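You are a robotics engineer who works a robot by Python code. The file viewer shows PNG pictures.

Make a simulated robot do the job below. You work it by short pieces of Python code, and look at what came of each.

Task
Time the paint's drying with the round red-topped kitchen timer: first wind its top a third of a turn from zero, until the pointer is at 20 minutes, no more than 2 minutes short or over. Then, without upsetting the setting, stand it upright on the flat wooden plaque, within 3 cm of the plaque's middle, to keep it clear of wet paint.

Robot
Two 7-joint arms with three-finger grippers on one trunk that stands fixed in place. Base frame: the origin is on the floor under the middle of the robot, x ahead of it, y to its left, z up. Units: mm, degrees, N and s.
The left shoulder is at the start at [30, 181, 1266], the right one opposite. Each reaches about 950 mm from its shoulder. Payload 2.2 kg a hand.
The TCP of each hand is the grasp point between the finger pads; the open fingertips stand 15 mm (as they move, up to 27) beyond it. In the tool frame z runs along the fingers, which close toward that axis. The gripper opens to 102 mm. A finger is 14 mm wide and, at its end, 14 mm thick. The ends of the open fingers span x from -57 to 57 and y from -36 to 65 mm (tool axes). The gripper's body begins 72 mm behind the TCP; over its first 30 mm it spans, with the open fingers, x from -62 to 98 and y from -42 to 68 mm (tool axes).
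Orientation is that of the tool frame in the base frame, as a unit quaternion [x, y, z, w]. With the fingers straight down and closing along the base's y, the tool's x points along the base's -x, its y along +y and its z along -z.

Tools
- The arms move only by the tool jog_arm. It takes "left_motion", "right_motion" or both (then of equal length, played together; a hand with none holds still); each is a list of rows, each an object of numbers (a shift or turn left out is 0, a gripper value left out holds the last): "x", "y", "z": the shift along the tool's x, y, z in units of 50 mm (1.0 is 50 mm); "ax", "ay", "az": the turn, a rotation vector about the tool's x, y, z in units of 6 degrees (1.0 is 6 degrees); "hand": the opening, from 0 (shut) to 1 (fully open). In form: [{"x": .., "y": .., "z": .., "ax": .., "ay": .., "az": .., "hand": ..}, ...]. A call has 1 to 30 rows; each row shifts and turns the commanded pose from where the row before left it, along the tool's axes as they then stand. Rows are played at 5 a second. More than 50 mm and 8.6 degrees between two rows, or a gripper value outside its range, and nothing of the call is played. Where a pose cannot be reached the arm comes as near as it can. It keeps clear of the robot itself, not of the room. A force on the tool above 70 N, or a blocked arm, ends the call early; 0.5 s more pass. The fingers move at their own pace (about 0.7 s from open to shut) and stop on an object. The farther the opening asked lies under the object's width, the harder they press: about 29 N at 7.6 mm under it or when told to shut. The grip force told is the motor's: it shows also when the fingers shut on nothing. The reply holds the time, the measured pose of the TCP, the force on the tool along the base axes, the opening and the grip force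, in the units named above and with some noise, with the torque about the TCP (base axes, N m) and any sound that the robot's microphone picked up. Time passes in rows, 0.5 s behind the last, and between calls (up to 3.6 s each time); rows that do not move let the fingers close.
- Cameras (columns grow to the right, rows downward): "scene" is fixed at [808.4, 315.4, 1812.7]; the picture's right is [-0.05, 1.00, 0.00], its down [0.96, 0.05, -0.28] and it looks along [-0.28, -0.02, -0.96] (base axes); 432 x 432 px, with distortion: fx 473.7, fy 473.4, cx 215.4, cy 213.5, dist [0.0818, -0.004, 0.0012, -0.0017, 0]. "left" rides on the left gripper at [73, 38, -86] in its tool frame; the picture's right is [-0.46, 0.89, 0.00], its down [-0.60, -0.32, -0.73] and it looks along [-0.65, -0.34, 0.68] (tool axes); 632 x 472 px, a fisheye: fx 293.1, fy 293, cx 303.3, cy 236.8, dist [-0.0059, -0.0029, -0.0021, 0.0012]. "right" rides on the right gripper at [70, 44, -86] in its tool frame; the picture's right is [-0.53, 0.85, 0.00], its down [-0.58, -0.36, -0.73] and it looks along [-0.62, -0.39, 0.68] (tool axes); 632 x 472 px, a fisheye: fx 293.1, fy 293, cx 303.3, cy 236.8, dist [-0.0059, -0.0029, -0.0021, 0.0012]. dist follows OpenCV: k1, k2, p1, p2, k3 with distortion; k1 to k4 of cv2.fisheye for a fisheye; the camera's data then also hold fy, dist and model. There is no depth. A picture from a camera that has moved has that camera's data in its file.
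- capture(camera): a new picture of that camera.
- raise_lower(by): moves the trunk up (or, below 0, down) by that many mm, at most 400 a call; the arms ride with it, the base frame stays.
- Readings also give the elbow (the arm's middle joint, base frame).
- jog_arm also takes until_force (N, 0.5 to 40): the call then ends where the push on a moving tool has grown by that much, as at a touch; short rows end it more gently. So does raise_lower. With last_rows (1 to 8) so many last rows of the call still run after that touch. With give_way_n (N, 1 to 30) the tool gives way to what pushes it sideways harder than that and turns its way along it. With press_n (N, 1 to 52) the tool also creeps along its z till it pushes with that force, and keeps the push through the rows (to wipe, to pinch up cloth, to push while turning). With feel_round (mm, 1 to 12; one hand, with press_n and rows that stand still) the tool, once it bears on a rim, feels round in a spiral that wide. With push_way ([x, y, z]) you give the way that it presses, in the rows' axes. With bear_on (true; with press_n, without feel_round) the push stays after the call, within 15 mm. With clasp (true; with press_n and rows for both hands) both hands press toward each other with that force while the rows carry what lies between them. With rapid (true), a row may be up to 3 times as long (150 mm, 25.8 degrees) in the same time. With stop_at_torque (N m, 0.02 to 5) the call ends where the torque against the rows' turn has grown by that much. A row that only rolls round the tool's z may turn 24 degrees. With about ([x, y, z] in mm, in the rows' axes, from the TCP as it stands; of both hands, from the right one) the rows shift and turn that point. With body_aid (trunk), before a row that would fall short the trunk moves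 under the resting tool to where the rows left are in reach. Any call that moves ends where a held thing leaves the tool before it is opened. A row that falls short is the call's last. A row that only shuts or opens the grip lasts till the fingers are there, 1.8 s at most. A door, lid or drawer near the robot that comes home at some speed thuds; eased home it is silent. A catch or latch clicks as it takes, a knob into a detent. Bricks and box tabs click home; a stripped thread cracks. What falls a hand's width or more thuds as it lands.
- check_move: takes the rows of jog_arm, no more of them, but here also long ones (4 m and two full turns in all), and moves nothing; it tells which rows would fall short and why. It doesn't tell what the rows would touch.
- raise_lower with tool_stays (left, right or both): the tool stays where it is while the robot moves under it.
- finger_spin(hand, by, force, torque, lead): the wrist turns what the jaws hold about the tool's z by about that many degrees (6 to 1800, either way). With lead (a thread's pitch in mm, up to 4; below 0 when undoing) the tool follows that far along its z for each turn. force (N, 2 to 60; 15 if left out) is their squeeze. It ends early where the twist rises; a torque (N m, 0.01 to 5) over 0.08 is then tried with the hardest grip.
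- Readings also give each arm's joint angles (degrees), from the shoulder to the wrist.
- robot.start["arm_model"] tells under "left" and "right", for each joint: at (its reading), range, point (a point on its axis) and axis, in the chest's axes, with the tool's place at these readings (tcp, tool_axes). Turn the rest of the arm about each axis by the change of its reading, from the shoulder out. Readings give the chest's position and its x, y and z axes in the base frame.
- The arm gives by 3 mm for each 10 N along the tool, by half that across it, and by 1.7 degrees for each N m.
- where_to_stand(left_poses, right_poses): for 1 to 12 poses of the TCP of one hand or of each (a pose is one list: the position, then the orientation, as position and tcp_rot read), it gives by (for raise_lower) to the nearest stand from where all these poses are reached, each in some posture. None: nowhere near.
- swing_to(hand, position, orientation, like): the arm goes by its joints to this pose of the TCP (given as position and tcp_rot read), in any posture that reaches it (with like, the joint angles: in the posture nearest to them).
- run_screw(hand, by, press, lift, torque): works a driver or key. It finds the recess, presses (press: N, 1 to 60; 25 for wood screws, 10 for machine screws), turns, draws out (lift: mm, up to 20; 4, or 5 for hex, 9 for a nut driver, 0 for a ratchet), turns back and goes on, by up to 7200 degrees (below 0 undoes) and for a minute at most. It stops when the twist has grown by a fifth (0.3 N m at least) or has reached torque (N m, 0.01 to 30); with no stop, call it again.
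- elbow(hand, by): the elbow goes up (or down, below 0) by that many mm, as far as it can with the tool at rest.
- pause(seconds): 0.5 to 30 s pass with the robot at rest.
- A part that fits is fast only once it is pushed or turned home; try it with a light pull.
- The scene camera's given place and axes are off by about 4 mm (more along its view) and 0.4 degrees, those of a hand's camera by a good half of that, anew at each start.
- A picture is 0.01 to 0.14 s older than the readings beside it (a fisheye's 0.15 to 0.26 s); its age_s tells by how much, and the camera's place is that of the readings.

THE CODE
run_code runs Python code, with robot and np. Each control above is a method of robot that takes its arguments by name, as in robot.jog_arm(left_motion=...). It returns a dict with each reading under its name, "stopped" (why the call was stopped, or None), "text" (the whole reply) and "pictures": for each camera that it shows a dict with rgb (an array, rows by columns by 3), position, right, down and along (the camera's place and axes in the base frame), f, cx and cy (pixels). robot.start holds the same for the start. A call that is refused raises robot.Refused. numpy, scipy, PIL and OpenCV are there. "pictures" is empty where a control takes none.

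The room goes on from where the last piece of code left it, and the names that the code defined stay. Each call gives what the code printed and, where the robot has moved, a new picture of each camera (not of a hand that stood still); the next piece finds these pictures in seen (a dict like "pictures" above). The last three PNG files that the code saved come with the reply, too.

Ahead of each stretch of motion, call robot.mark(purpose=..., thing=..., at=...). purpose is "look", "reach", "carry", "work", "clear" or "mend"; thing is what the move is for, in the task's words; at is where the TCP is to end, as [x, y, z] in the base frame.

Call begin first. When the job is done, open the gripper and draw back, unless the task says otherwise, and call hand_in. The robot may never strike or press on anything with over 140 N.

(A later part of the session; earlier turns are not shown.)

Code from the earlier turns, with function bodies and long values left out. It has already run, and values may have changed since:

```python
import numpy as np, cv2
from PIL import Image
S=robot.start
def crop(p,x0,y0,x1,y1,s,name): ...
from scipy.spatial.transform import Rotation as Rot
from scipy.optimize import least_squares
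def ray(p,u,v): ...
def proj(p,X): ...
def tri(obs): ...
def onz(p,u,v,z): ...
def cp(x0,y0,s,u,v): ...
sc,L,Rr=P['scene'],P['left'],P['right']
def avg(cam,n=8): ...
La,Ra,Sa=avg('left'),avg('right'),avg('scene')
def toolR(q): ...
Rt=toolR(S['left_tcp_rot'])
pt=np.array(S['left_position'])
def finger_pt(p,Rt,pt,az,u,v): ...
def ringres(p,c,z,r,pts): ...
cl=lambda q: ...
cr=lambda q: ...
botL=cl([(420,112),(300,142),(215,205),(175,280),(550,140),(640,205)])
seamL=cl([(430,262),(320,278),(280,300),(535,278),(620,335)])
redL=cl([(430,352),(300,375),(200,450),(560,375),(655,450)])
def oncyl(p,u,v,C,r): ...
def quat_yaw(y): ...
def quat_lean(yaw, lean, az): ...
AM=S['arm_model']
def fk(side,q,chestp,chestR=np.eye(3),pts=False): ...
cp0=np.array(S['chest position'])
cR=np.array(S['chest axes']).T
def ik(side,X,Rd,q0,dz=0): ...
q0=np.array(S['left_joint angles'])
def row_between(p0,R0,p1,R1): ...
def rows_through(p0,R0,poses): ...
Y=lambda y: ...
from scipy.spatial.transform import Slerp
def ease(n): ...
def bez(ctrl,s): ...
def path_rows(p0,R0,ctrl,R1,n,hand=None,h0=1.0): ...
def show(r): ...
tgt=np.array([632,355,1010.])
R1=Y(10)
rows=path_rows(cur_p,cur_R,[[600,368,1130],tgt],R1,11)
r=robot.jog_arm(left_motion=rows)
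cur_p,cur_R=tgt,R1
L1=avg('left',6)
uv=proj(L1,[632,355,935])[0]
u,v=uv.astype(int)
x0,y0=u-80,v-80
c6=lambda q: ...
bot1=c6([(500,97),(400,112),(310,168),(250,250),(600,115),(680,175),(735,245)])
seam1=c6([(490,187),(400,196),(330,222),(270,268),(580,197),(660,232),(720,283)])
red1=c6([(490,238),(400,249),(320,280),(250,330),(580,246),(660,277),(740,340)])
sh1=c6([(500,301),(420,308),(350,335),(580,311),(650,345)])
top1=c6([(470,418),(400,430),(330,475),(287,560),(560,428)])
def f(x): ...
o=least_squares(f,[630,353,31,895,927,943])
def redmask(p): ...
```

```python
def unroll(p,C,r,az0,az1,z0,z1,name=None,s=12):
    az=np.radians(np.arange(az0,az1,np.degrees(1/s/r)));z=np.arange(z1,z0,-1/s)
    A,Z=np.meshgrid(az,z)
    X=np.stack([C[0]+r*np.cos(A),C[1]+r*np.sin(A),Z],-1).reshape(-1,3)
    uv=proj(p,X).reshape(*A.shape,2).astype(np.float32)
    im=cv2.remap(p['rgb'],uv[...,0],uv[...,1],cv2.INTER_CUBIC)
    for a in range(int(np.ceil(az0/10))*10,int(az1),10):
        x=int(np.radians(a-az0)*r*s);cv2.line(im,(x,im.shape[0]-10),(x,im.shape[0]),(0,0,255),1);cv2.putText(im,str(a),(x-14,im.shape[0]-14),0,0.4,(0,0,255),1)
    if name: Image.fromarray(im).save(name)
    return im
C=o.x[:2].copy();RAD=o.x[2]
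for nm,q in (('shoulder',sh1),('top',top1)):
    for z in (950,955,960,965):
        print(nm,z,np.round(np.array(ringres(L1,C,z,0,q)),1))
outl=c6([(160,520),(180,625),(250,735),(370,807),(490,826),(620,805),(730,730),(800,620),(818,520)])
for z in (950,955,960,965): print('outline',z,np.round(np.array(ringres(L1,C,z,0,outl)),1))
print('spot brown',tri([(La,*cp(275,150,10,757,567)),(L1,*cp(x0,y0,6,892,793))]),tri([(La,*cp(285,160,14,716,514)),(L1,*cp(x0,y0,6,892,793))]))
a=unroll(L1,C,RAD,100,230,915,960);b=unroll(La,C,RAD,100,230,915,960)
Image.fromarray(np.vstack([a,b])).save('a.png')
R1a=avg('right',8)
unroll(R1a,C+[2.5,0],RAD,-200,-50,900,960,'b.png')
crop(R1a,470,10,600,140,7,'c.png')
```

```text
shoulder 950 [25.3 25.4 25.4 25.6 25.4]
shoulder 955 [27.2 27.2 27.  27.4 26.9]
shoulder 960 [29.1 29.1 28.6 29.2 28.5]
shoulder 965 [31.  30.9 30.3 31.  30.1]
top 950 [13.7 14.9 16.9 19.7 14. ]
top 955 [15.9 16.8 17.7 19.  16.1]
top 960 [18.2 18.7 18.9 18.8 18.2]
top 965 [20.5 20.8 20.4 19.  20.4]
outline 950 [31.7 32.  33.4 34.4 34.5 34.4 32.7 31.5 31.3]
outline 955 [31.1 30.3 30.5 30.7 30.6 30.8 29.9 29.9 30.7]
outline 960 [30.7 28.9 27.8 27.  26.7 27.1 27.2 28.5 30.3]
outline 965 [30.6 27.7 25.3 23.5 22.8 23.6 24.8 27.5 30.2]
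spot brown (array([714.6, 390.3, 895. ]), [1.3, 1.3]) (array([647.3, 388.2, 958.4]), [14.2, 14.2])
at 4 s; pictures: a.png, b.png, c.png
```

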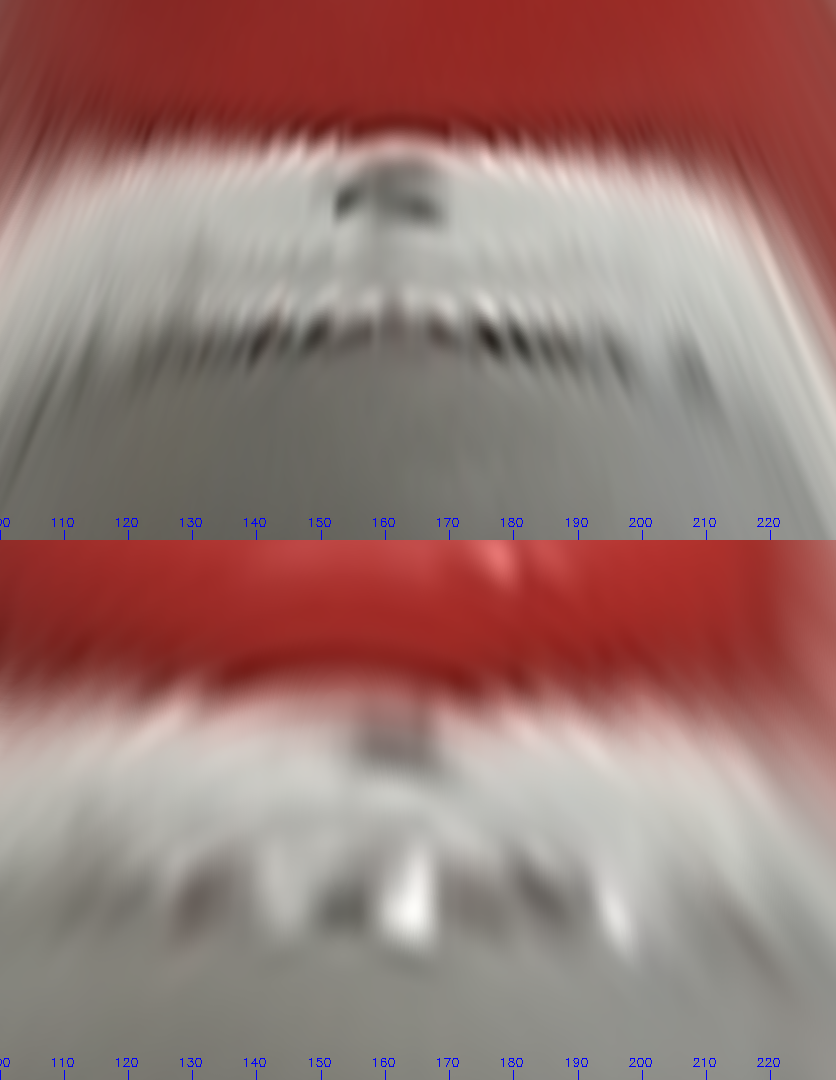

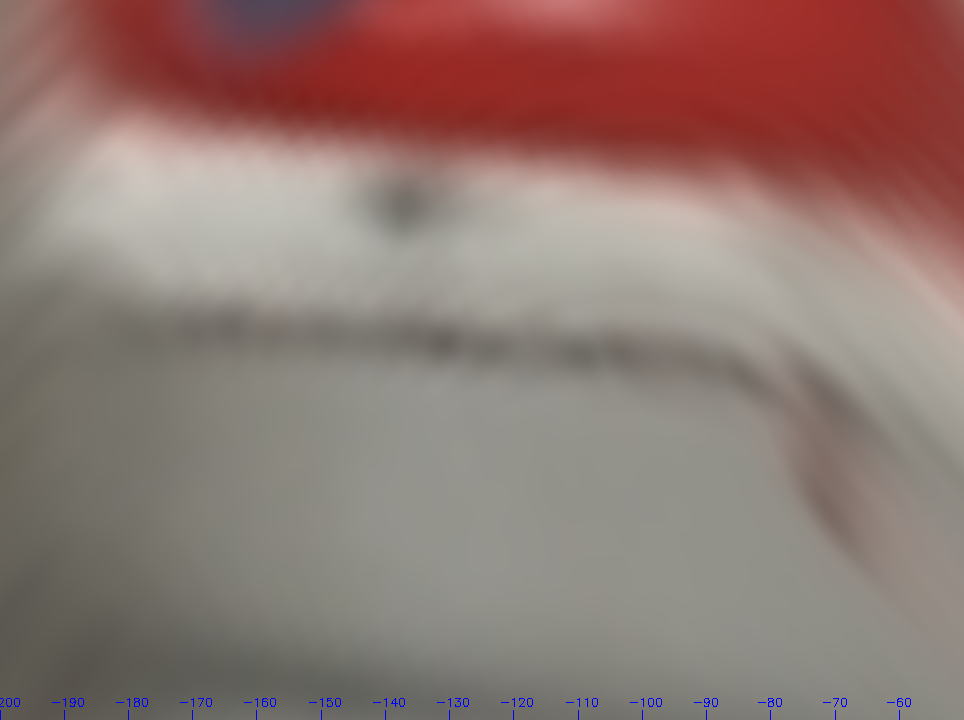

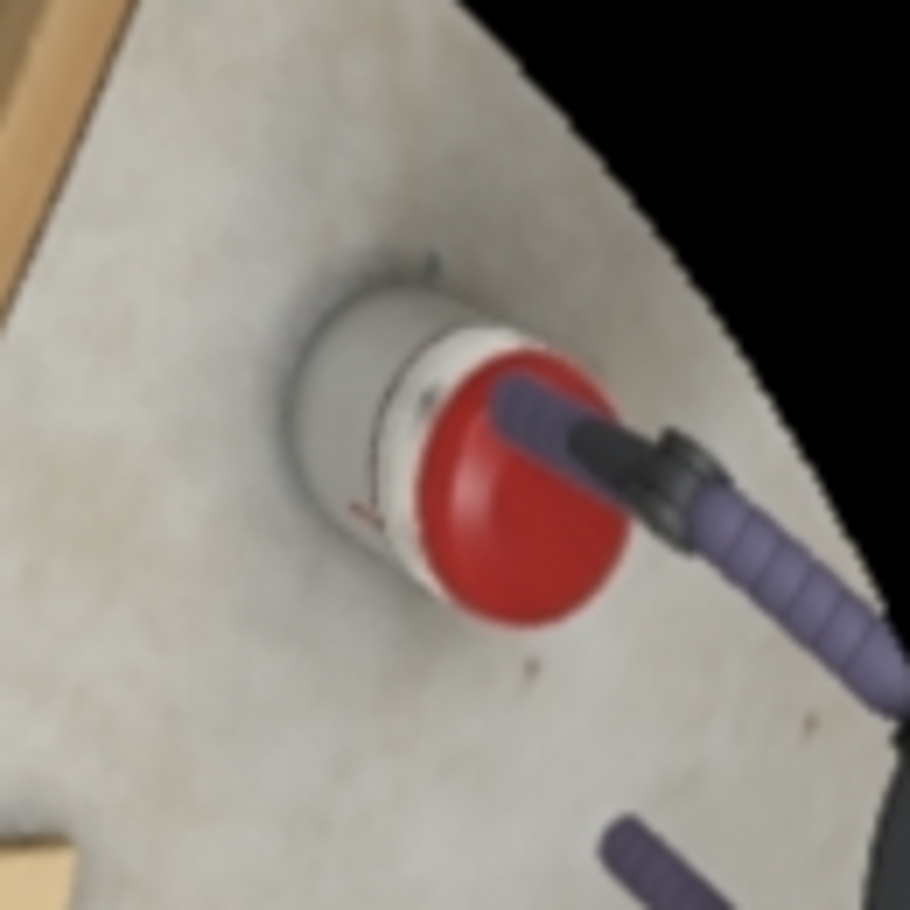

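```python
r=robot.capture(camera='left');print(r['text']);print(L1['position'])
Rm=toolR([-0.086, 0.996, -0.002, 0.002]);pm=np.array([630.3,352.8,1012.9])
print('cam expected',pm+Rm@[73,38,-86])
for az,pts in [(90,[(506,210),(480,300),(450,375),(425,398)]),(330,[(98,195),(120,300),(150,375),(185,396)])]:
    print(az,[finger_pt(La,Rt,pt,az,*q) for q in pts])
# the left hand's finger as seen by the right camera
for az in (100,220,340):
    for rr,dz in ((58,15),(58,8),(72,-28.5)):
        X=pm+[rr*np.cos(np.radians(az)),rr*np.sin(np.radians(az)),-dz]
        print(az,rr,dz,((proj(R1a,X)[0]+0.5-[470,10])*7).round())
```

```text
taken
[ 552.8  381.4 1098.9]
cam expected [ 551.49527326  378.03687739 1098.46818955]
90 [array([ 71.7, -28.9]), array([ 52.1, -54.2]), array([ 39.6, -71.1]), array([ 32.7, -75.2])]
330 [array([ 72.4, -28.3]), array([ 52.5, -56.6]), array([ 40.5, -72.2]), array([ 31.5, -74.9])]
100 58 15 [852. 457.]
100 58 8 [876. 472.]
100 72 -28.5 [1046.  528.]
220 58 15 [509. 399.]
220 58 8 [534. 413.]
220 72 -28.5 [630. 446.]
340 58 15 [618. 840.]
340 58 8 [639. 859.]
340 72 -28.5 [ 731. 1026.]
at 4 s; pictures: none, as the robot has not moved
```

```python
tgt=cur_p+np.array([-0.4,0.6,-52.6])
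rows=path_rows(cur_p,cur_R,[tgt],cur_R,6,hand=0.76)
rows+=[dict(hand=0.64),dict(hand=0.48),dict(),dict()]
robot.mark(purpose='reach',thing='top of the red-topped kitchen timer',at=[631,356,960])
r=robot.jog_arm(left_motion=rows);show(r)
cur_p=tgt
L2=avg('left',8);R2=avg('right',8)
print(L2['position'])
crop(L2,190,70,420,290,4,'a.png')
unroll(L2,C,RAD,100,230,915,960,'b.png')
crop(R2,490,30,590,130,9,'c.png')
```

```text
t: 6.6
left_position: [630.4, 354.4, 961.4]
left_tcp_rot: [-0.086, 0.996, -0.001, 0.003]
left_wrist_force: [1.6, 0.0, 0.9]
left_mean force: [0.47, 0.52, 0.71]
left_torque: [0.01, 0.01, -0.02]
left_gripper_width: 58.1
left_grip_force: 29.4
left_joint angles: [17.4, 50.8, 10.5, 67.0, -26.0, 48.1, 9.4]
left_elbow: [344.3, 331.4, 1396.8]
right_position: [491.9, 52.4, 1198.1]
right_tcp_rot: [0.0, 1.0, -0.001, -0.001]
right_wrist_force: [0.2, 0.2, 0.2]
right_mean force: [-0.07, -0.37, -0.11]
right_torque: [0.01, -0.04, -0.02]
right_gripper_width: 99.6
right_grip_force: 0.0
right_joint angles: [-31.0, 24.9, 23.4, 81.6, -19.5, 62.2, 41.9]
right_elbow: [240.6, -153.1, 1558.5]
left joints allow a turn about the tool's z of: [180.0, -160.0]
trunk travel left (down, up): [-350.0, 190.0]
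chest position: [4.5, 1.7, 1265.3]
chest axes: [[1.0, 0.0, -0.0037], [0.0, 1.0, -0.0013], [0.0037, 0.0013, 1.0]]
[ 550.   379.6 1047. ]
at 7 s; pictures: scene, left, a.png, b.png, c.png
```

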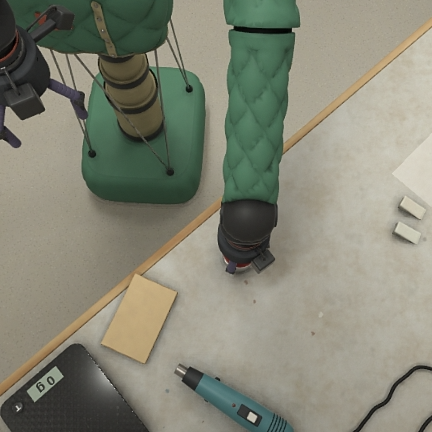

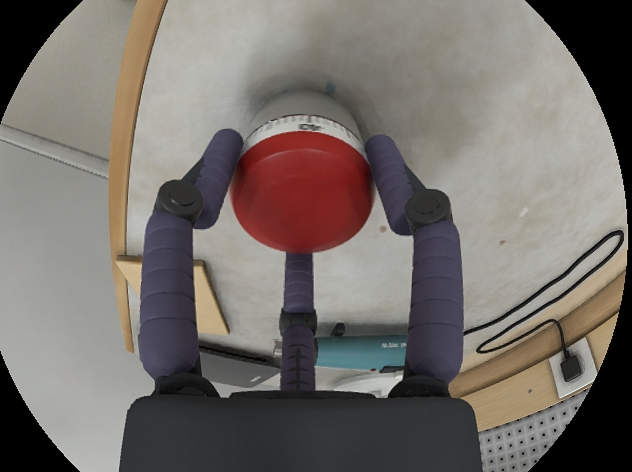

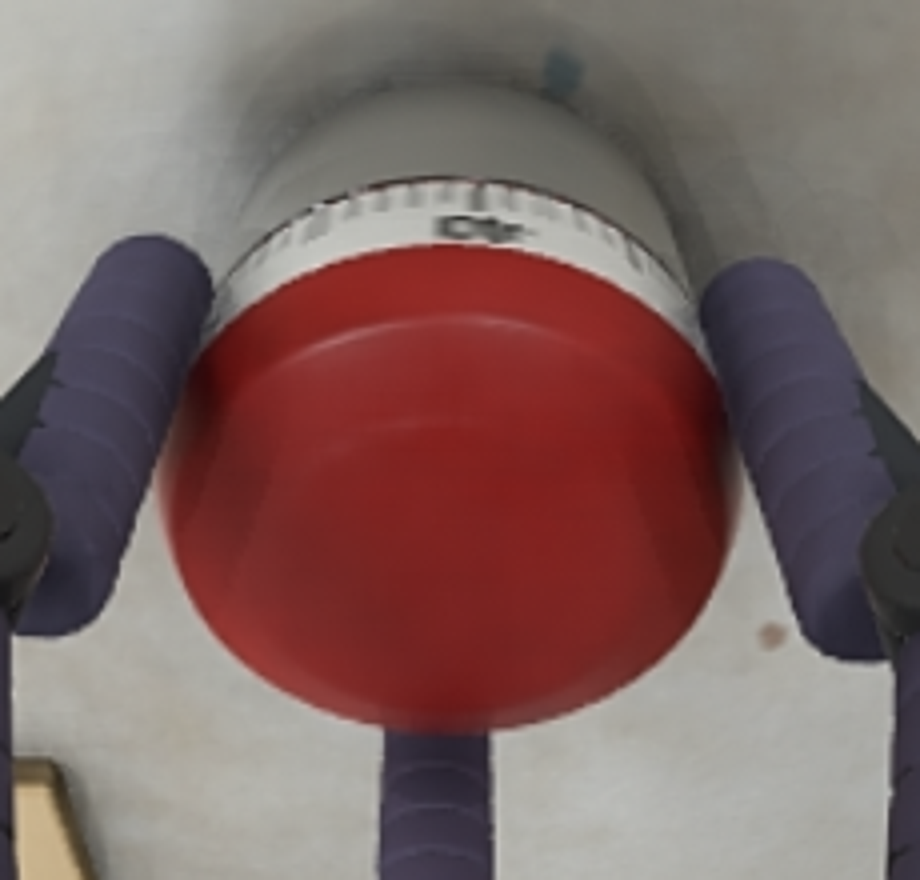

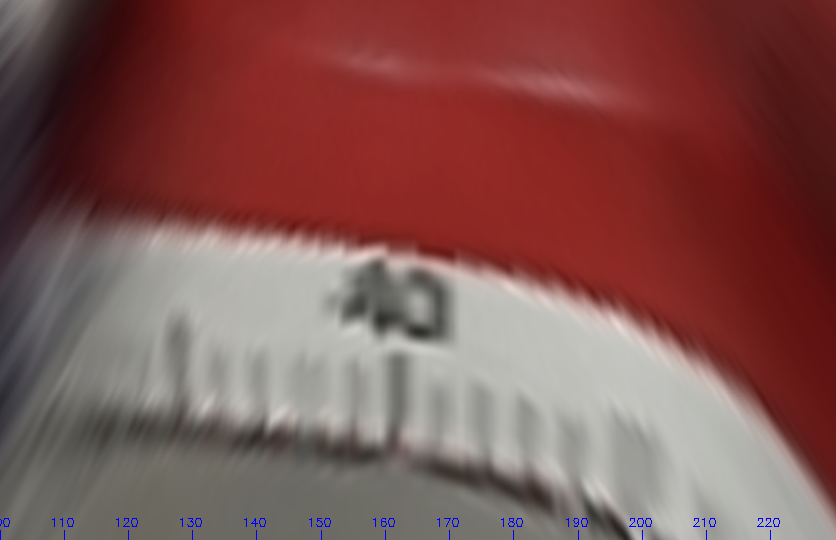

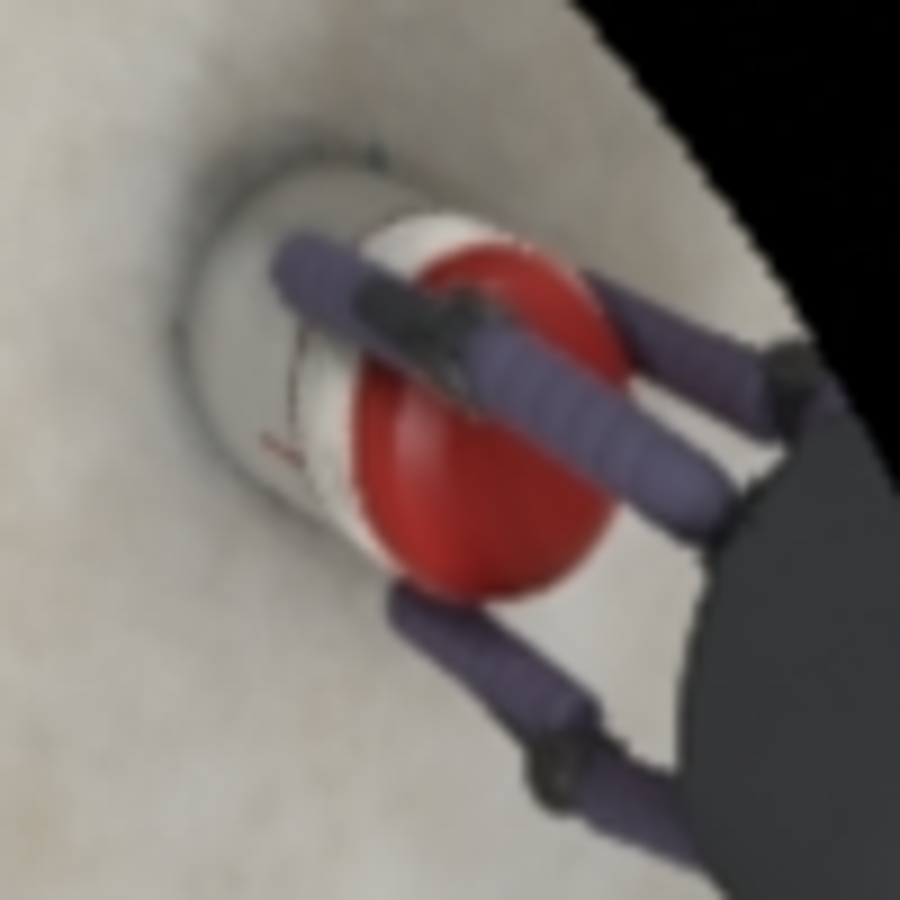

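```python
def pointer_px(p,uv,w=4):
    a=p['rgb'].astype(float);red=a[...,0]-0.5*(a[...,1]+a[...,2])
    u,v=int(round(uv[0])),int(round(uv[1]));s=red[v-w:v+w+1,u-w:u+w+1];s=np.clip(s-np.median(s)-3,0,None)
    vv,uu=np.mgrid[v-w:v+w+1,u-w:u+w+1]
    return np.round([(s*uu).sum()/s.sum(),(s*vv).sum()/s.sum()],2),round(s.max(),1)
pp0=pointer_px(R2,cp(490,30,9,280,448),3);print('pointer before',pp0)
robot.mark(purpose='work',thing='wind the top of the kitchen timer to 20 minutes',at=[631,355,960])
rows=[{},{},{}]+[dict(az=a) for a in (0.6,1.2,1.4,1.2,0.6)]
r=robot.jog_arm(left_motion=rows,press_n=16,bear_on=True,stop_at_torque=0.6);show(r)
L3=avg('left',6);R3=avg('right',8)
print('pointer after',pointer_px(R3,pp0[0],3))
crop(L3,190,70,420,290,4,'a.png')
crop(R3,490,30,590,130,9,'c.png')
```

```text
pointer before (array([520.94,  79.66]), np.float64(9.0))
t: 8.8
left_position: [630.9, 354.5, 961.2]
left_tcp_rot: [0.171, 0.985, 0.001, -0.001]
left_wrist_force: [-5.0, -1.3, 15.8]
left_still pressing with: 16
left_torque: [-0.07, 0.07, -0.01]
left_gripper_width: 58.1
left_grip_force: 28.8
left_joint angles: [17.4, 52.1, 9.2, 66.4, -25.8, 49.0, -20.5]
left_elbow: [345.2, 334.0, 1393.1]
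right_position: [491.8, 51.3, 1197.4]
right_tcp_rot: [0.0, 1.0, -0.001, -0.001]
right_wrist_force: [1.2, -0.8, -0.1]
right_torque: [0.0, -0.02, 0.01]
right_gripper_width: 99.6
right_grip_force: 0.0
right_joint angles: [-30.9, 25.2, 23.3, 81.3, -19.5, 62.3, 41.8]
right_elbow: [238.2, -154.6, 1556.1]
left joints allow a turn about the tool's z of: [150.0, -190.0]
trunk travel left (down, up): [-350.0, 190.0]
chest position: [1.7, 1.0, 1265.8]
chest axes: [[1.0, 0.0, -0.0018], [0.0, 1.0, -0.0004], [0.0018, 0.0004, 1.0]]
pointer after (array([521.2 ,  79.83]), np.float64(7.5))
at 9 s; pictures: scene, left, a.png, c.png
```

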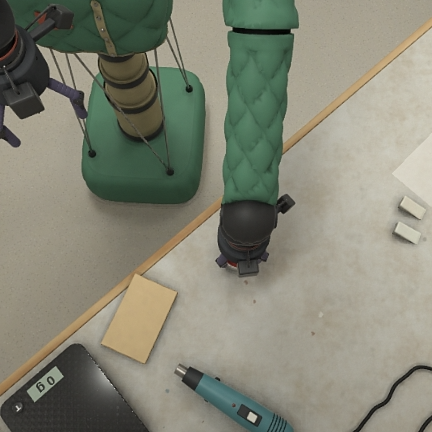

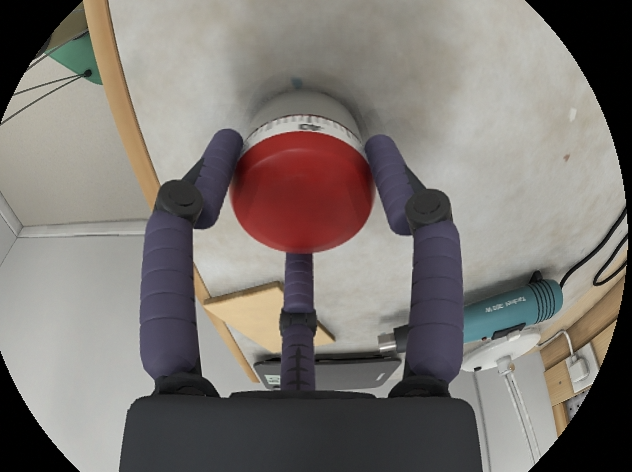

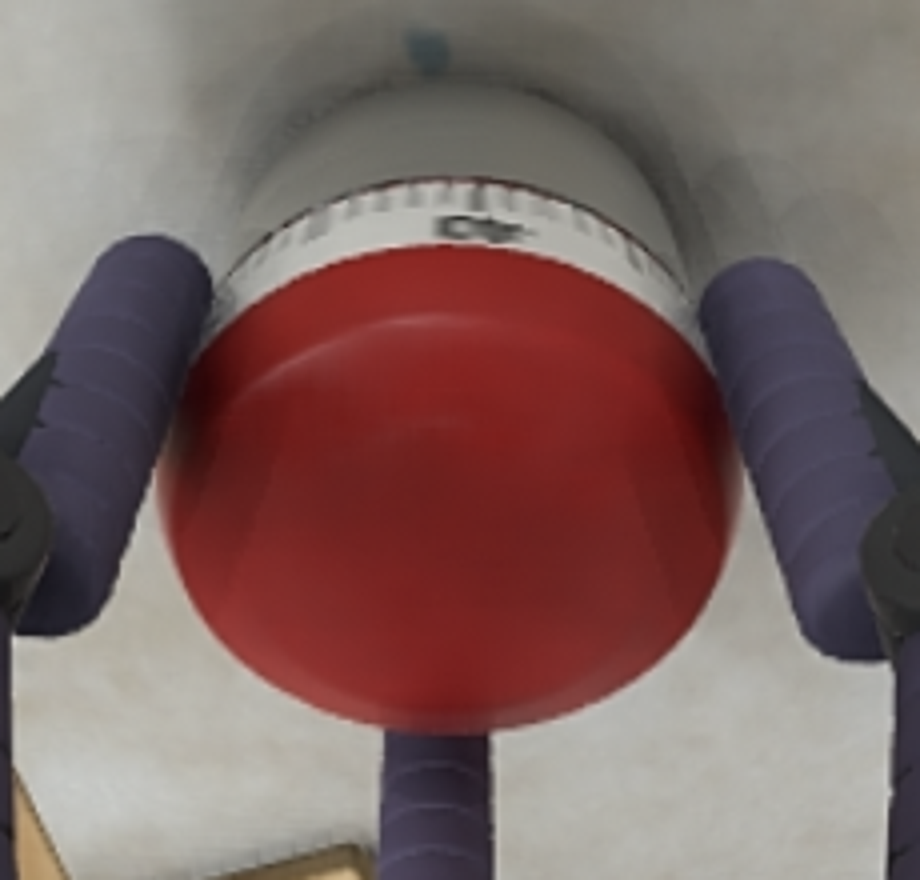

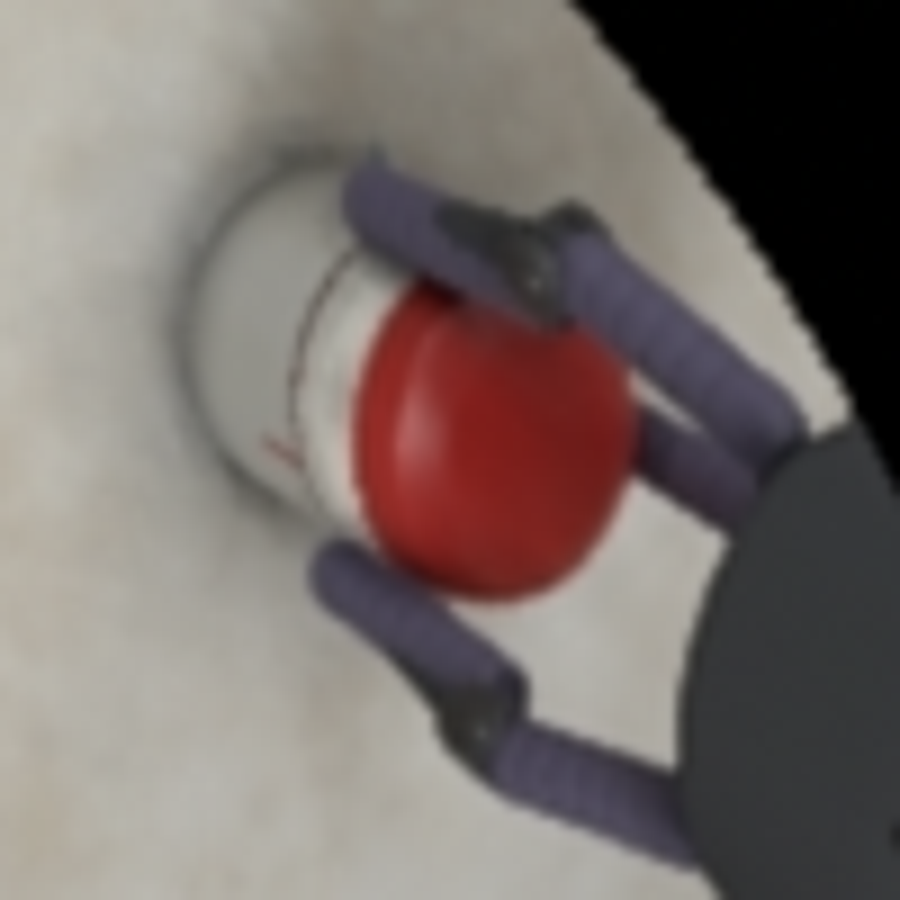

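```python
robot.mark(purpose='work',thing='wind the top of the kitchen timer to 20 minutes',at=[631,355,960])
prof=np.array([0.6,1.3,1.8,2,2,2,2,1.7,1.2,0.55]);prof*=91/6/prof.sum()
r=robot.jog_arm(left_motion=[dict(az=float(a)) for a in prof],press_n=16,stop_at_torque=0.6);show(r)
rw=r
L4=avg('left',6);R4=avg('right',8)
print('pointer after',pointer_px(R4,pp0[0],3), 'yaw',(Rot.from_quat(r['left_tcp_rot'])*Rot.from_quat([0,1,0,0]).inv()).as_rotvec(degrees=True))
crop(L4,190,70,420,290,4,'a.png')
crop(R4,490,30,590,130,9,'c.png')
```

```text
t: 11.4
left_position: [630.0, 353.7, 960.5]
left_tcp_rot: [0.824, 0.567, 0.0, 0.001]
left_wrist_force: [-2.5, -1.7, 16.4]
left_torque: [-0.04, 0.15, 0.04]
left_gripper_width: 58.1
left_grip_force: 29.3
left_joint angles: [17.4, 53.1, 6.8, 68.2, -25.8, 48.5, -111.6]
left_elbow: [345.4, 333.4, 1395.8]
right_position: [491.8, 51.2, 1197.5]
right_tcp_rot: [-0.001, 1.0, -0.001, -0.001]
right_wrist_force: [0.2, 0.0, -0.5]
right_torque: [0.05, -0.04, -0.02]
right_gripper_width: 99.6
right_grip_force: 0.1
right_joint angles: [-30.9, 25.1, 23.3, 81.3, -19.5, 62.3, 41.8]
right_elbow: [238.2, -154.6, 1556.1]
left joints allow a turn about the tool's z of: [60.0, -280.0]
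trunk travel left (down, up): [-350.0, 190.0]
chest position: [1.9, 0.9, 1265.8]
chest axes: [[1.0, 0.0, -0.002], [0.0, 1.0, -0.0004], [0.002, 0.0004, 1.0]]
pointer after (array([520.76,  79.79]), np.float64(7.5)) yaw [   0.           -0.13463071 -110.93570859]
at 11 s; pictures: scene, left, a.png, c.png
```

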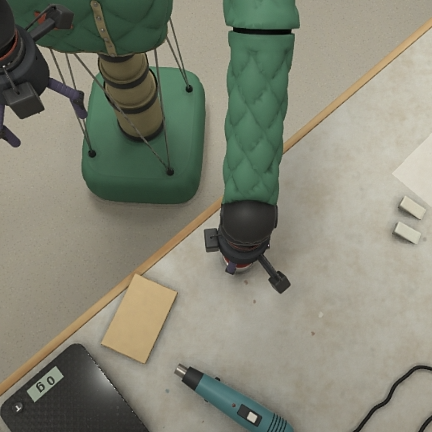

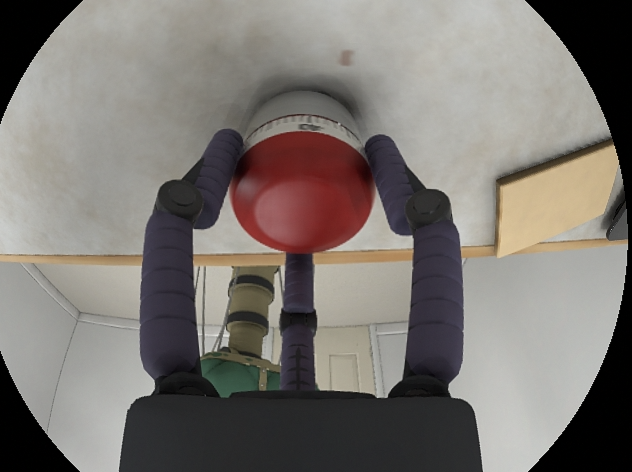

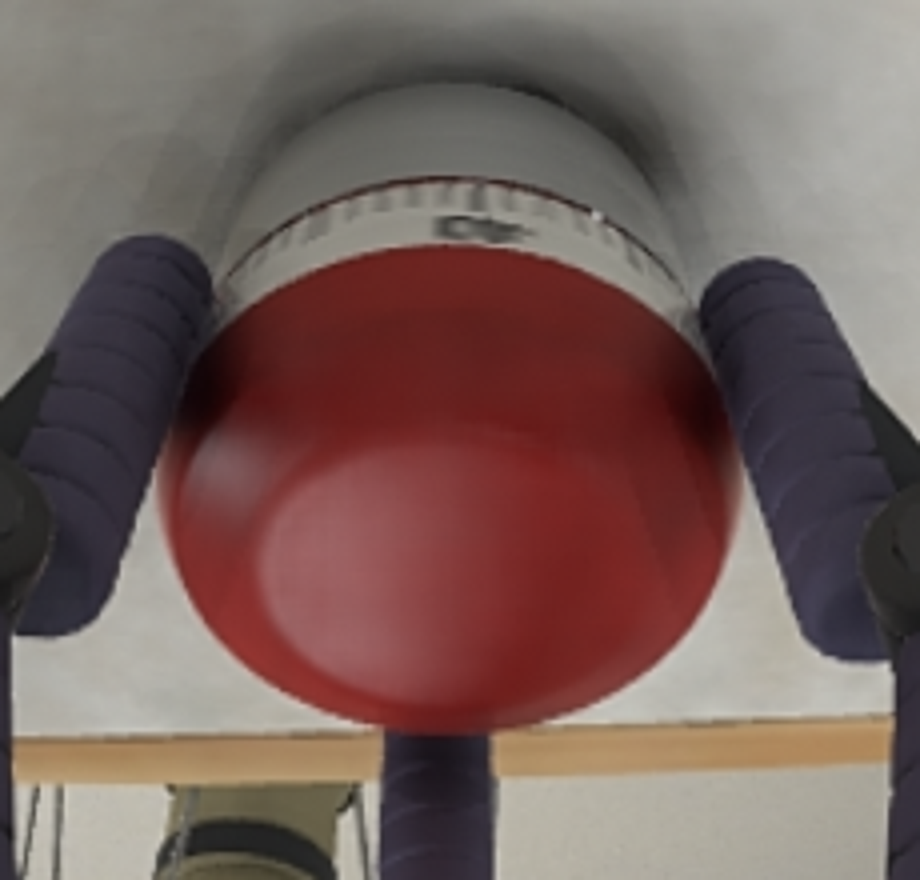

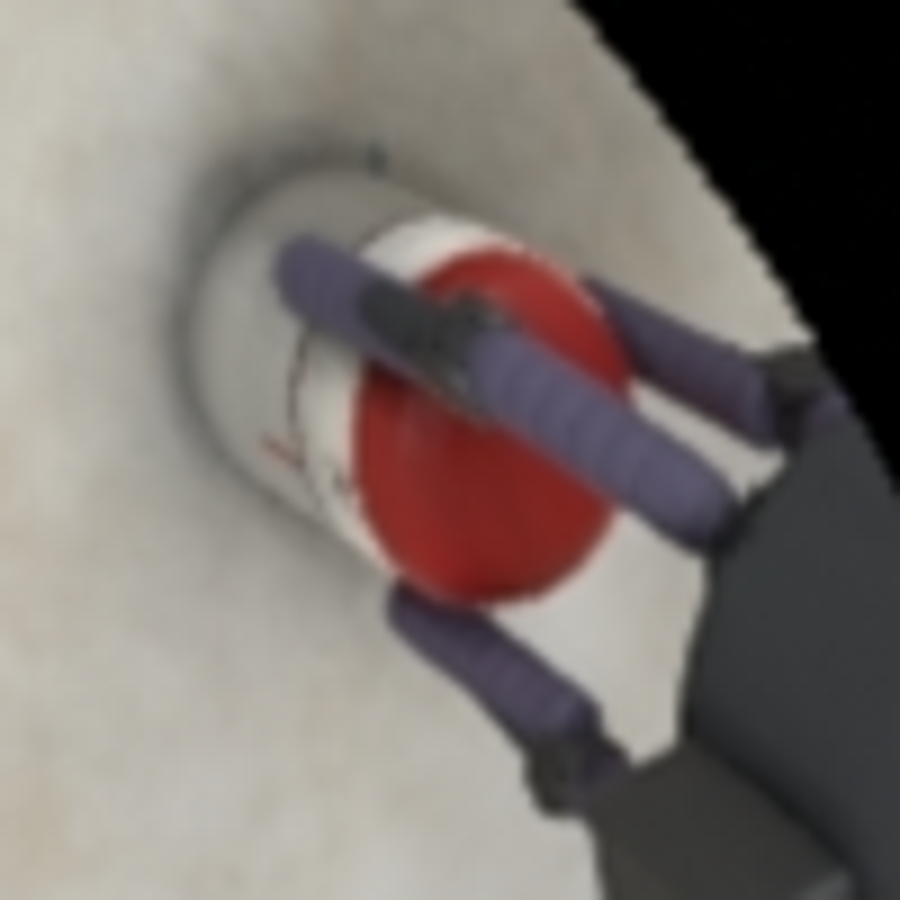

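```python
crop(L1,130,200,250,310,8,'a.png');crop(L4,480,125,632,270,6,'b.png');crop(L3,190,265,350,365,6,'c.png')
```

```text
at 11 s; pictures: a.png, b.png, c.png
```

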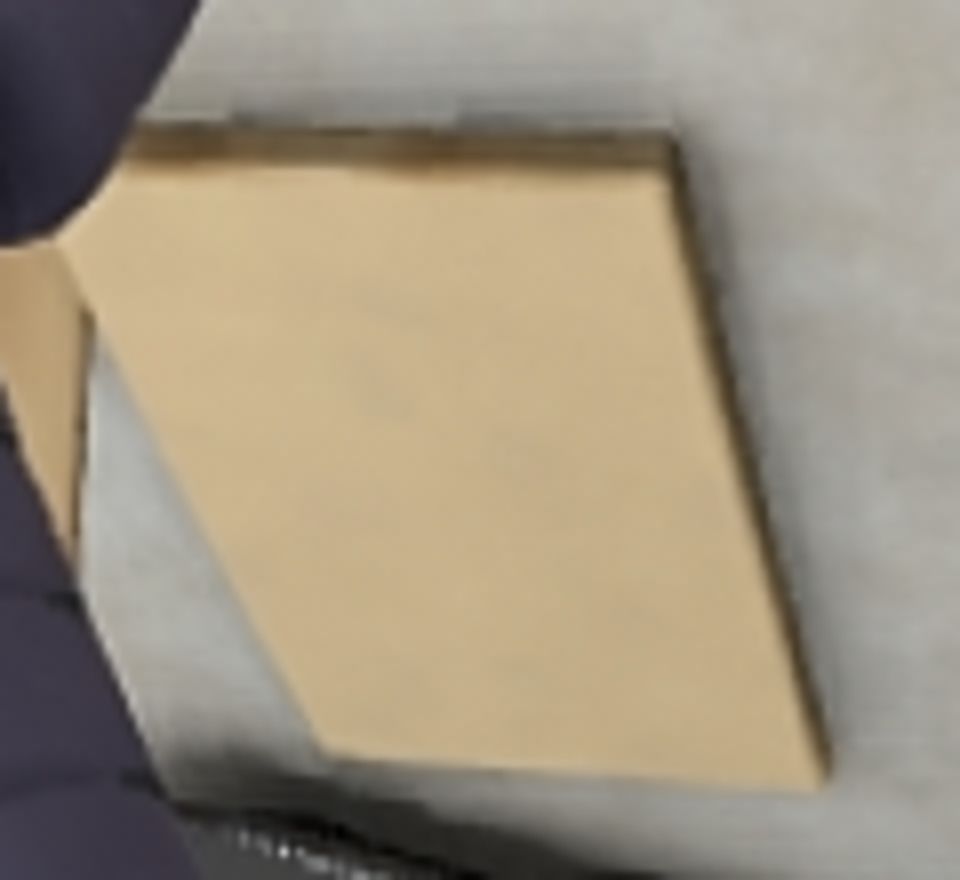

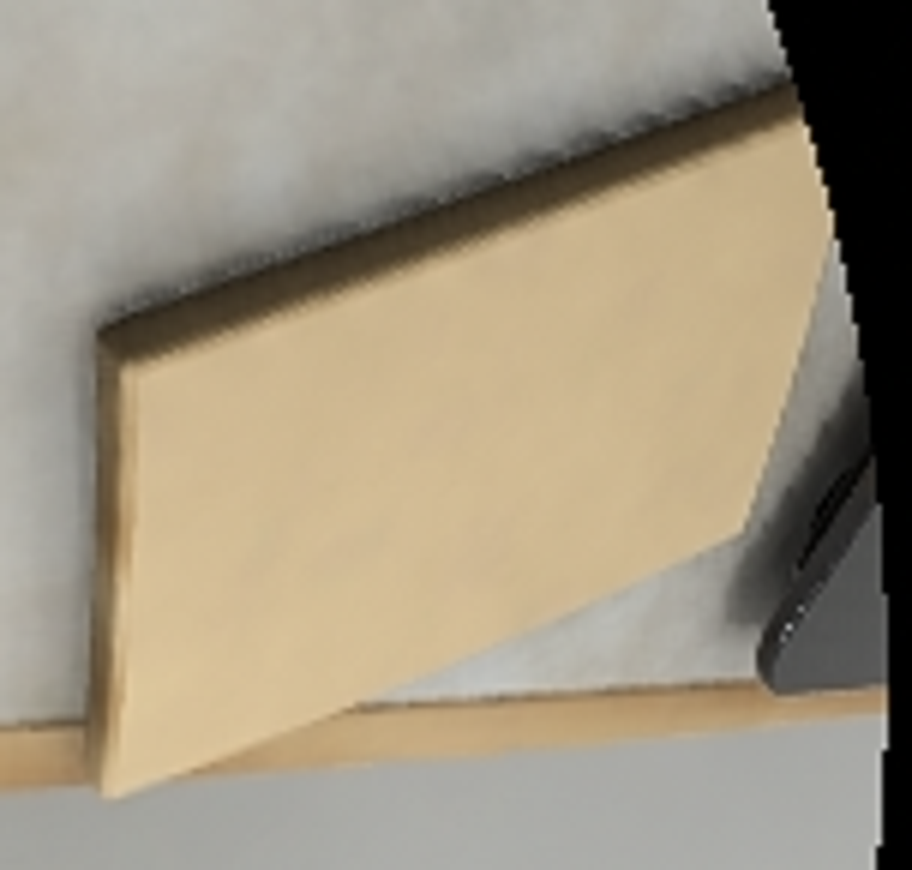

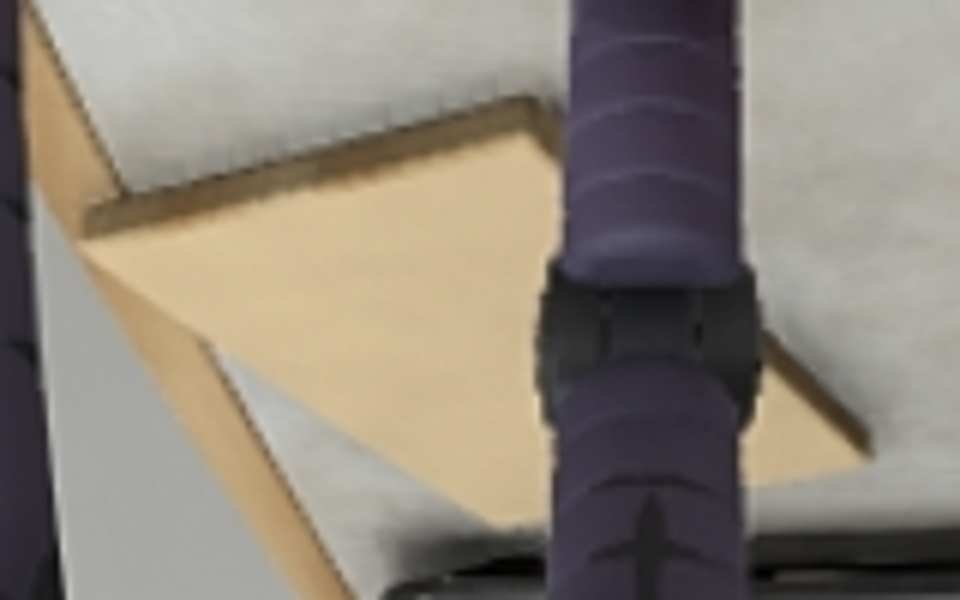

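```python
A_=lambda *a:(L1,*cp(130,200,8,*a));B_=lambda *a:(L4,*cp(480,125,6,*a));C_=lambda *a:(L3,*cp(190,265,6,*a))
k1=tri([B_(108,800),C_(76,243),(L,*cp(220,215,10,170,207))])
k2=tri([A_(668,175),B_(122,366),C_(525,130),(L,*cp(220,215,10,595,175))])
k2b=tri([A_(675,130),B_(98,330),C_(533,95)])
k3=tri([A_(325,755),B_(745,532),C_(497,530),(L,*cp(220,215,10,343,613))])
k4=tri([A_(823,792),C_(872,460),(sc,*cp(90,210,5,273,767))])
print(k1,k2,k2b,k3,k4,sep='\n');M=(k1[0]+k2[0]+k3[0]+k4[0])/4;print(M)
pw=np.array(rw['left_position']);Rw=toolR(rw['left_tcp_rot'])
for x in (744,750):
  print(robot.check_move(left_motion=rows_through(pw,Rw,[(pw+[0,0,45],Rw),([x,176,1005],Rw),([x,176,965],Rw),([x,176,1020],Rw),([x-60,190,1090],Rw)]))['text'])
```

```text
(array([673.5, 157.9, 904.5]), [3.3, 2.0, 3.1])
(array([707. , 239.8, 902.8]), [0.7, 1.9, 1.5, 2.4])
(array([708.2, 238. , 895.2]), [1.3, 1.0, 0.5])
(array([802.1, 112.1, 908.5]), [0.7, 3.6, 2.8, 3.1])
(array([833.1, 191.3, 907.1]), [3.0, 1.5, 4.1])
[753.925 175.275 905.725]
every row is in reach
every row is in reach
at 11 s; pictures: scene
```

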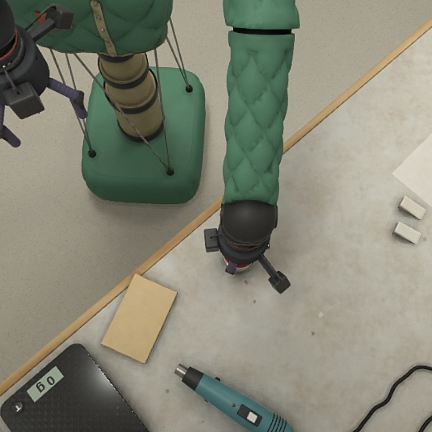

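```python
Rv=Y(-110.9)
tgt=np.array([747,175.5,985.])
rows=path_rows(pw,Rw,[[630,354,1020],[747,175.5,1025],tgt],Rw,14)
print(max(np.linalg.norm([r_['x'],r_['y'],r_['z']]) for r_ in rows),robot.check_move(left_motion=rows)['text'])
robot.mark(purpose='carry',thing='kitchen timer onto the wooden plaque',at=[747,175.5,969])
r=robot.jog_arm(left_motion=rows);show(r);rc=r
L5=avg('left',6);R5=avg('right',8);S5=avg('scene',4)
crop(L5,150,20,460,290,3,'a.png')
u,v=proj(R5,[747,175,940])[0].astype(int);print(u,v)
crop(R5,u-50,v-50,u+50,v+50,9,'c.png')
```

```text
0.7054209414061438 every row is in reach
t: 15.6
left_position: [747.7, 176.0, 976.7]
left_tcp_rot: [0.824, 0.566, -0.001, 0.001]
left_wrist_force: [0.8, -0.3, -1.2]
left_torque: [0.04, 0.0, 0.0]
left_gripper_width: 58.1
left_grip_force: 28.2
left_joint angles: [1.2, 80.6, -3.5, 34.4, -21.5, 69.4, -104.4]
left_elbow: [406.5, 204.2, 1294.2]
right_position: [491.9, 51.8, 1198.1]
right_tcp_rot: [-0.001, 1.0, -0.001, -0.001]
right_wrist_force: [0.0, -0.2, 0.7]
right_torque: [0.01, -0.01, 0.0]
right_gripper_width: 99.6
right_grip_force: 0.0
right_joint angles: [-31.0, 24.8, 23.4, 81.6, -19.5, 62.2, 42.0]
right_elbow: [238.2, -153.0, 1560.1]
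left joints allow a turn about the tool's z of: [60.0, -280.0]
trunk travel left (down, up): [-350.0, 190.0]
chest position: [5.3, 0.5, 1264.3]
chest axes: [[1.0, 0.0, -0.0042], [0.0, 1.0, -0.0006], [0.0042, 0.0006, 1.0]]
457 177
at 16 s; pictures: scene, left, a.png, c.png
```

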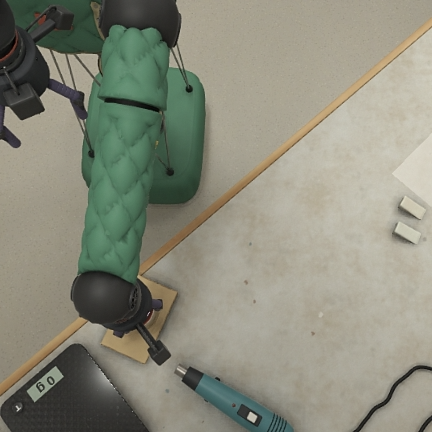

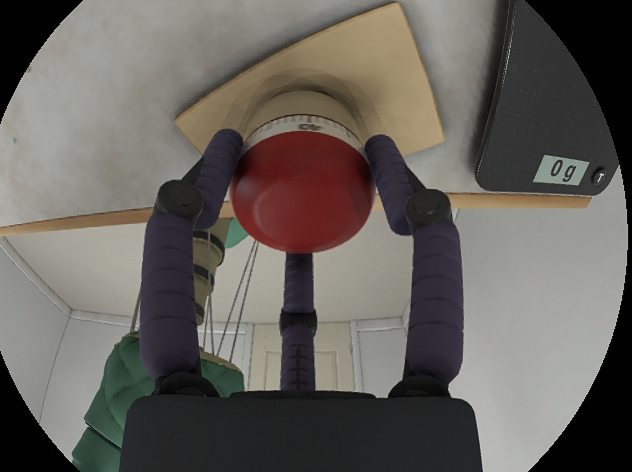

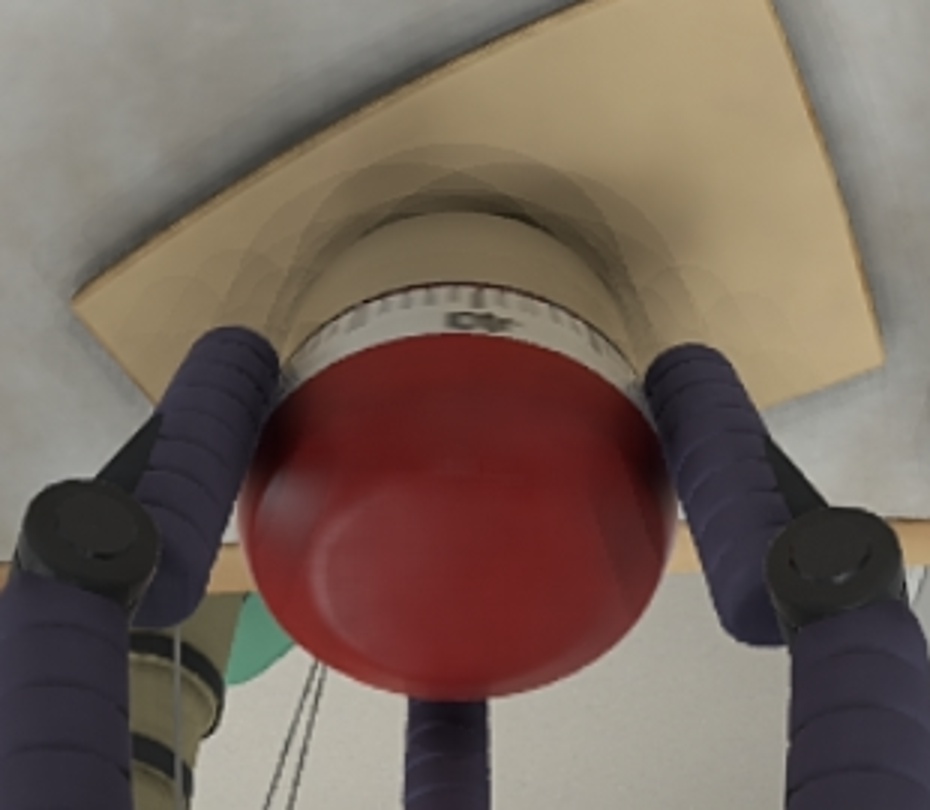

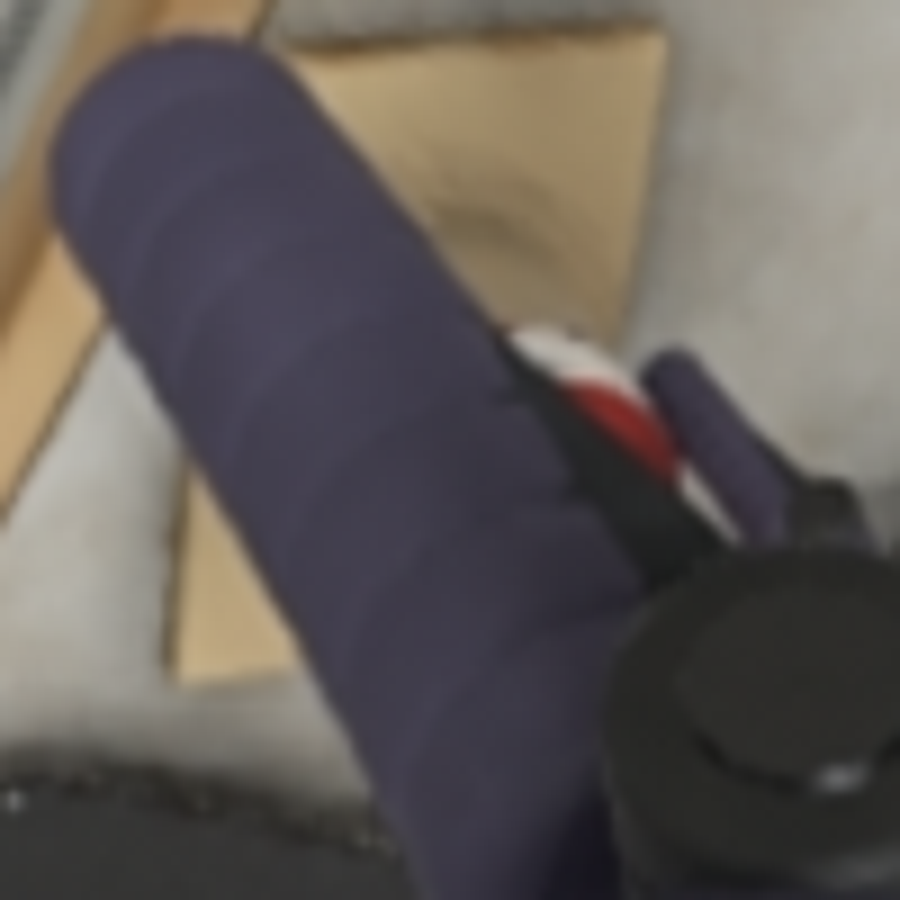

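```python
ka=onz(L5,*cp(150,20,3,73,299),904.5);kb=onz(L5,*cp(150,20,3,884,362),904.5);print(ka,kb,(ka+kb)/2)
mid=(ka+kb)/2
assert np.linalg.norm(mid[:2]-np.array(rc['left_position'][:2]))<14
robot.mark(purpose='carry',thing='kitchen timer onto the wooden plaque',at=[747.7,176,969])
r=robot.jog_arm(left_motion=[dict(z=a/50) for a in (2.5,2.5,1.5,1.5,1.5,1.5,1.5,1.5)],until_force=3);show(r);rd=r
```

```text
[706.14169291 247.64254343 904.5       ] [807.55782254 111.84775931 904.5       ] [756.84975772 179.74515137 904.5       ]
t: 17.3
left_position: [746.7, 178.0, 970.5]
left_tcp_rot: [0.825, 0.566, 0.0, 0.001]
left_wrist_force: [0.6, -0.3, 0.2]
left_torque: [0.04, -0.06, -0.03]
left_gripper_width: 58.1
left_grip_force: 29.0
left_joint angles: [1.3, 81.5, -3.6, 33.6, -21.5, 69.2, -104.6]
left_elbow: [406.1, 198.6, 1290.3]
right_position: [491.9, 51.7, 1198.0]
right_tcp_rot: [0.0, 1.0, -0.001, -0.001]
right_wrist_force: [-0.1, -0.3, -0.3]
right_torque: [0.0, 0.02, -0.01]
right_gripper_width: 99.6
right_grip_force: 0.0
right_joint angles: [-31.0, 24.9, 23.4, 81.6, -19.5, 62.2, 42.0]
right_elbow: [238.2, -153.0, 1560.1]
left joints allow a turn about the tool's z of: [60.0, -280.0]
trunk travel left (down, up): [-350.0, 190.0]
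chest position: [5.1, 0.3, 1264.3]
chest axes: [[1.0, 0.0, -0.004], [0.0, 1.0, -0.0005], [0.004, 0.0005, 1.0]]
stopped in row 6 (left hand): the force on the tool changed by as much as was asked; the commanded pose now lies on the row's line, as far along as the tool got
at 17 s; pictures: scene, left
```

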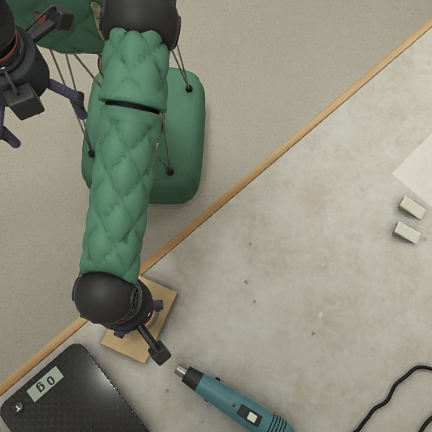

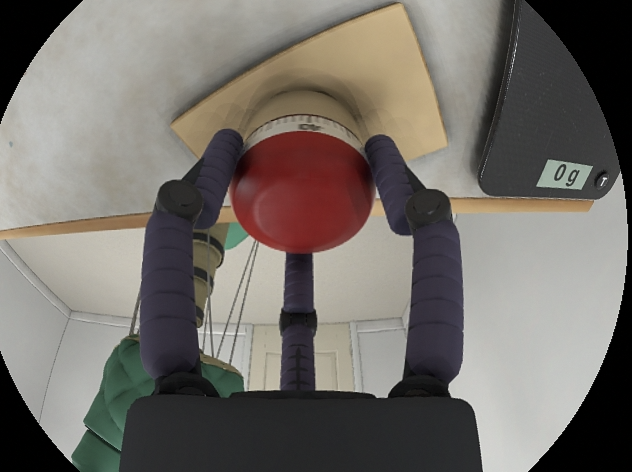

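```python
L6=avg('left',4)
robot.mark(purpose='clear',thing='kitchen timer on the wooden plaque',at=[746.7,178,970.5])
r=robot.jog_arm(left_motion=[dict(hand=0.7),dict(hand=0.9),dict()]);show(r);ro=r
L7=avg('left',6)
a=Image.fromarray(np.vstack([L6['rgb'][80:160,225:385],L7['rgb'][80:160,225:385]])).resize((960,960),Image.BICUBIC);a.save('a.png')
```

```text
t: 18.6
left_position: [746.8, 178.0, 970.2]
left_tcp_rot: [0.825, 0.566, -0.002, 0.0]
left_wrist_force: [-0.6, 0.2, -0.1]
left_mean force: [0.27, -0.22, 0.5]
left_torque: [0.04, -0.04, 0.02]
left_gripper_width: 89.9
left_grip_force: 0.0
left_joint angles: [1.4, 81.9, -3.9, 33.1, -21.4, 69.6, -104.8]
left_elbow: [404.4, 198.9, 1288.1]
right_position: [491.8, 51.7, 1198.1]
right_tcp_rot: [0.0, 1.0, -0.001, -0.001]
right_wrist_force: [0.1, -0.3, -0.7]
right_mean force: [-0.39, 0.01, -0.05]
right_torque: [0.04, -0.03, 0.01]
right_gripper_width: 99.6
right_grip_force: 0.0
right_joint angles: [-31.0, 24.8, 23.4, 81.6, -19.5, 62.2, 42.0]
right_elbow: [238.2, -153.0, 1560.1]
left joints allow a turn about the tool's z of: [60.0, -280.0]
trunk travel left (down, up): [-350.0, 190.0]
chest position: [5.1, 0.4, 1264.3]
chest axes: [[1.0, 0.0, -0.004], [0.0, 1.0, -0.0006], [0.004, 0.0006, 1.0]]
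at 19 s; pictures: scene, left, a.png
```

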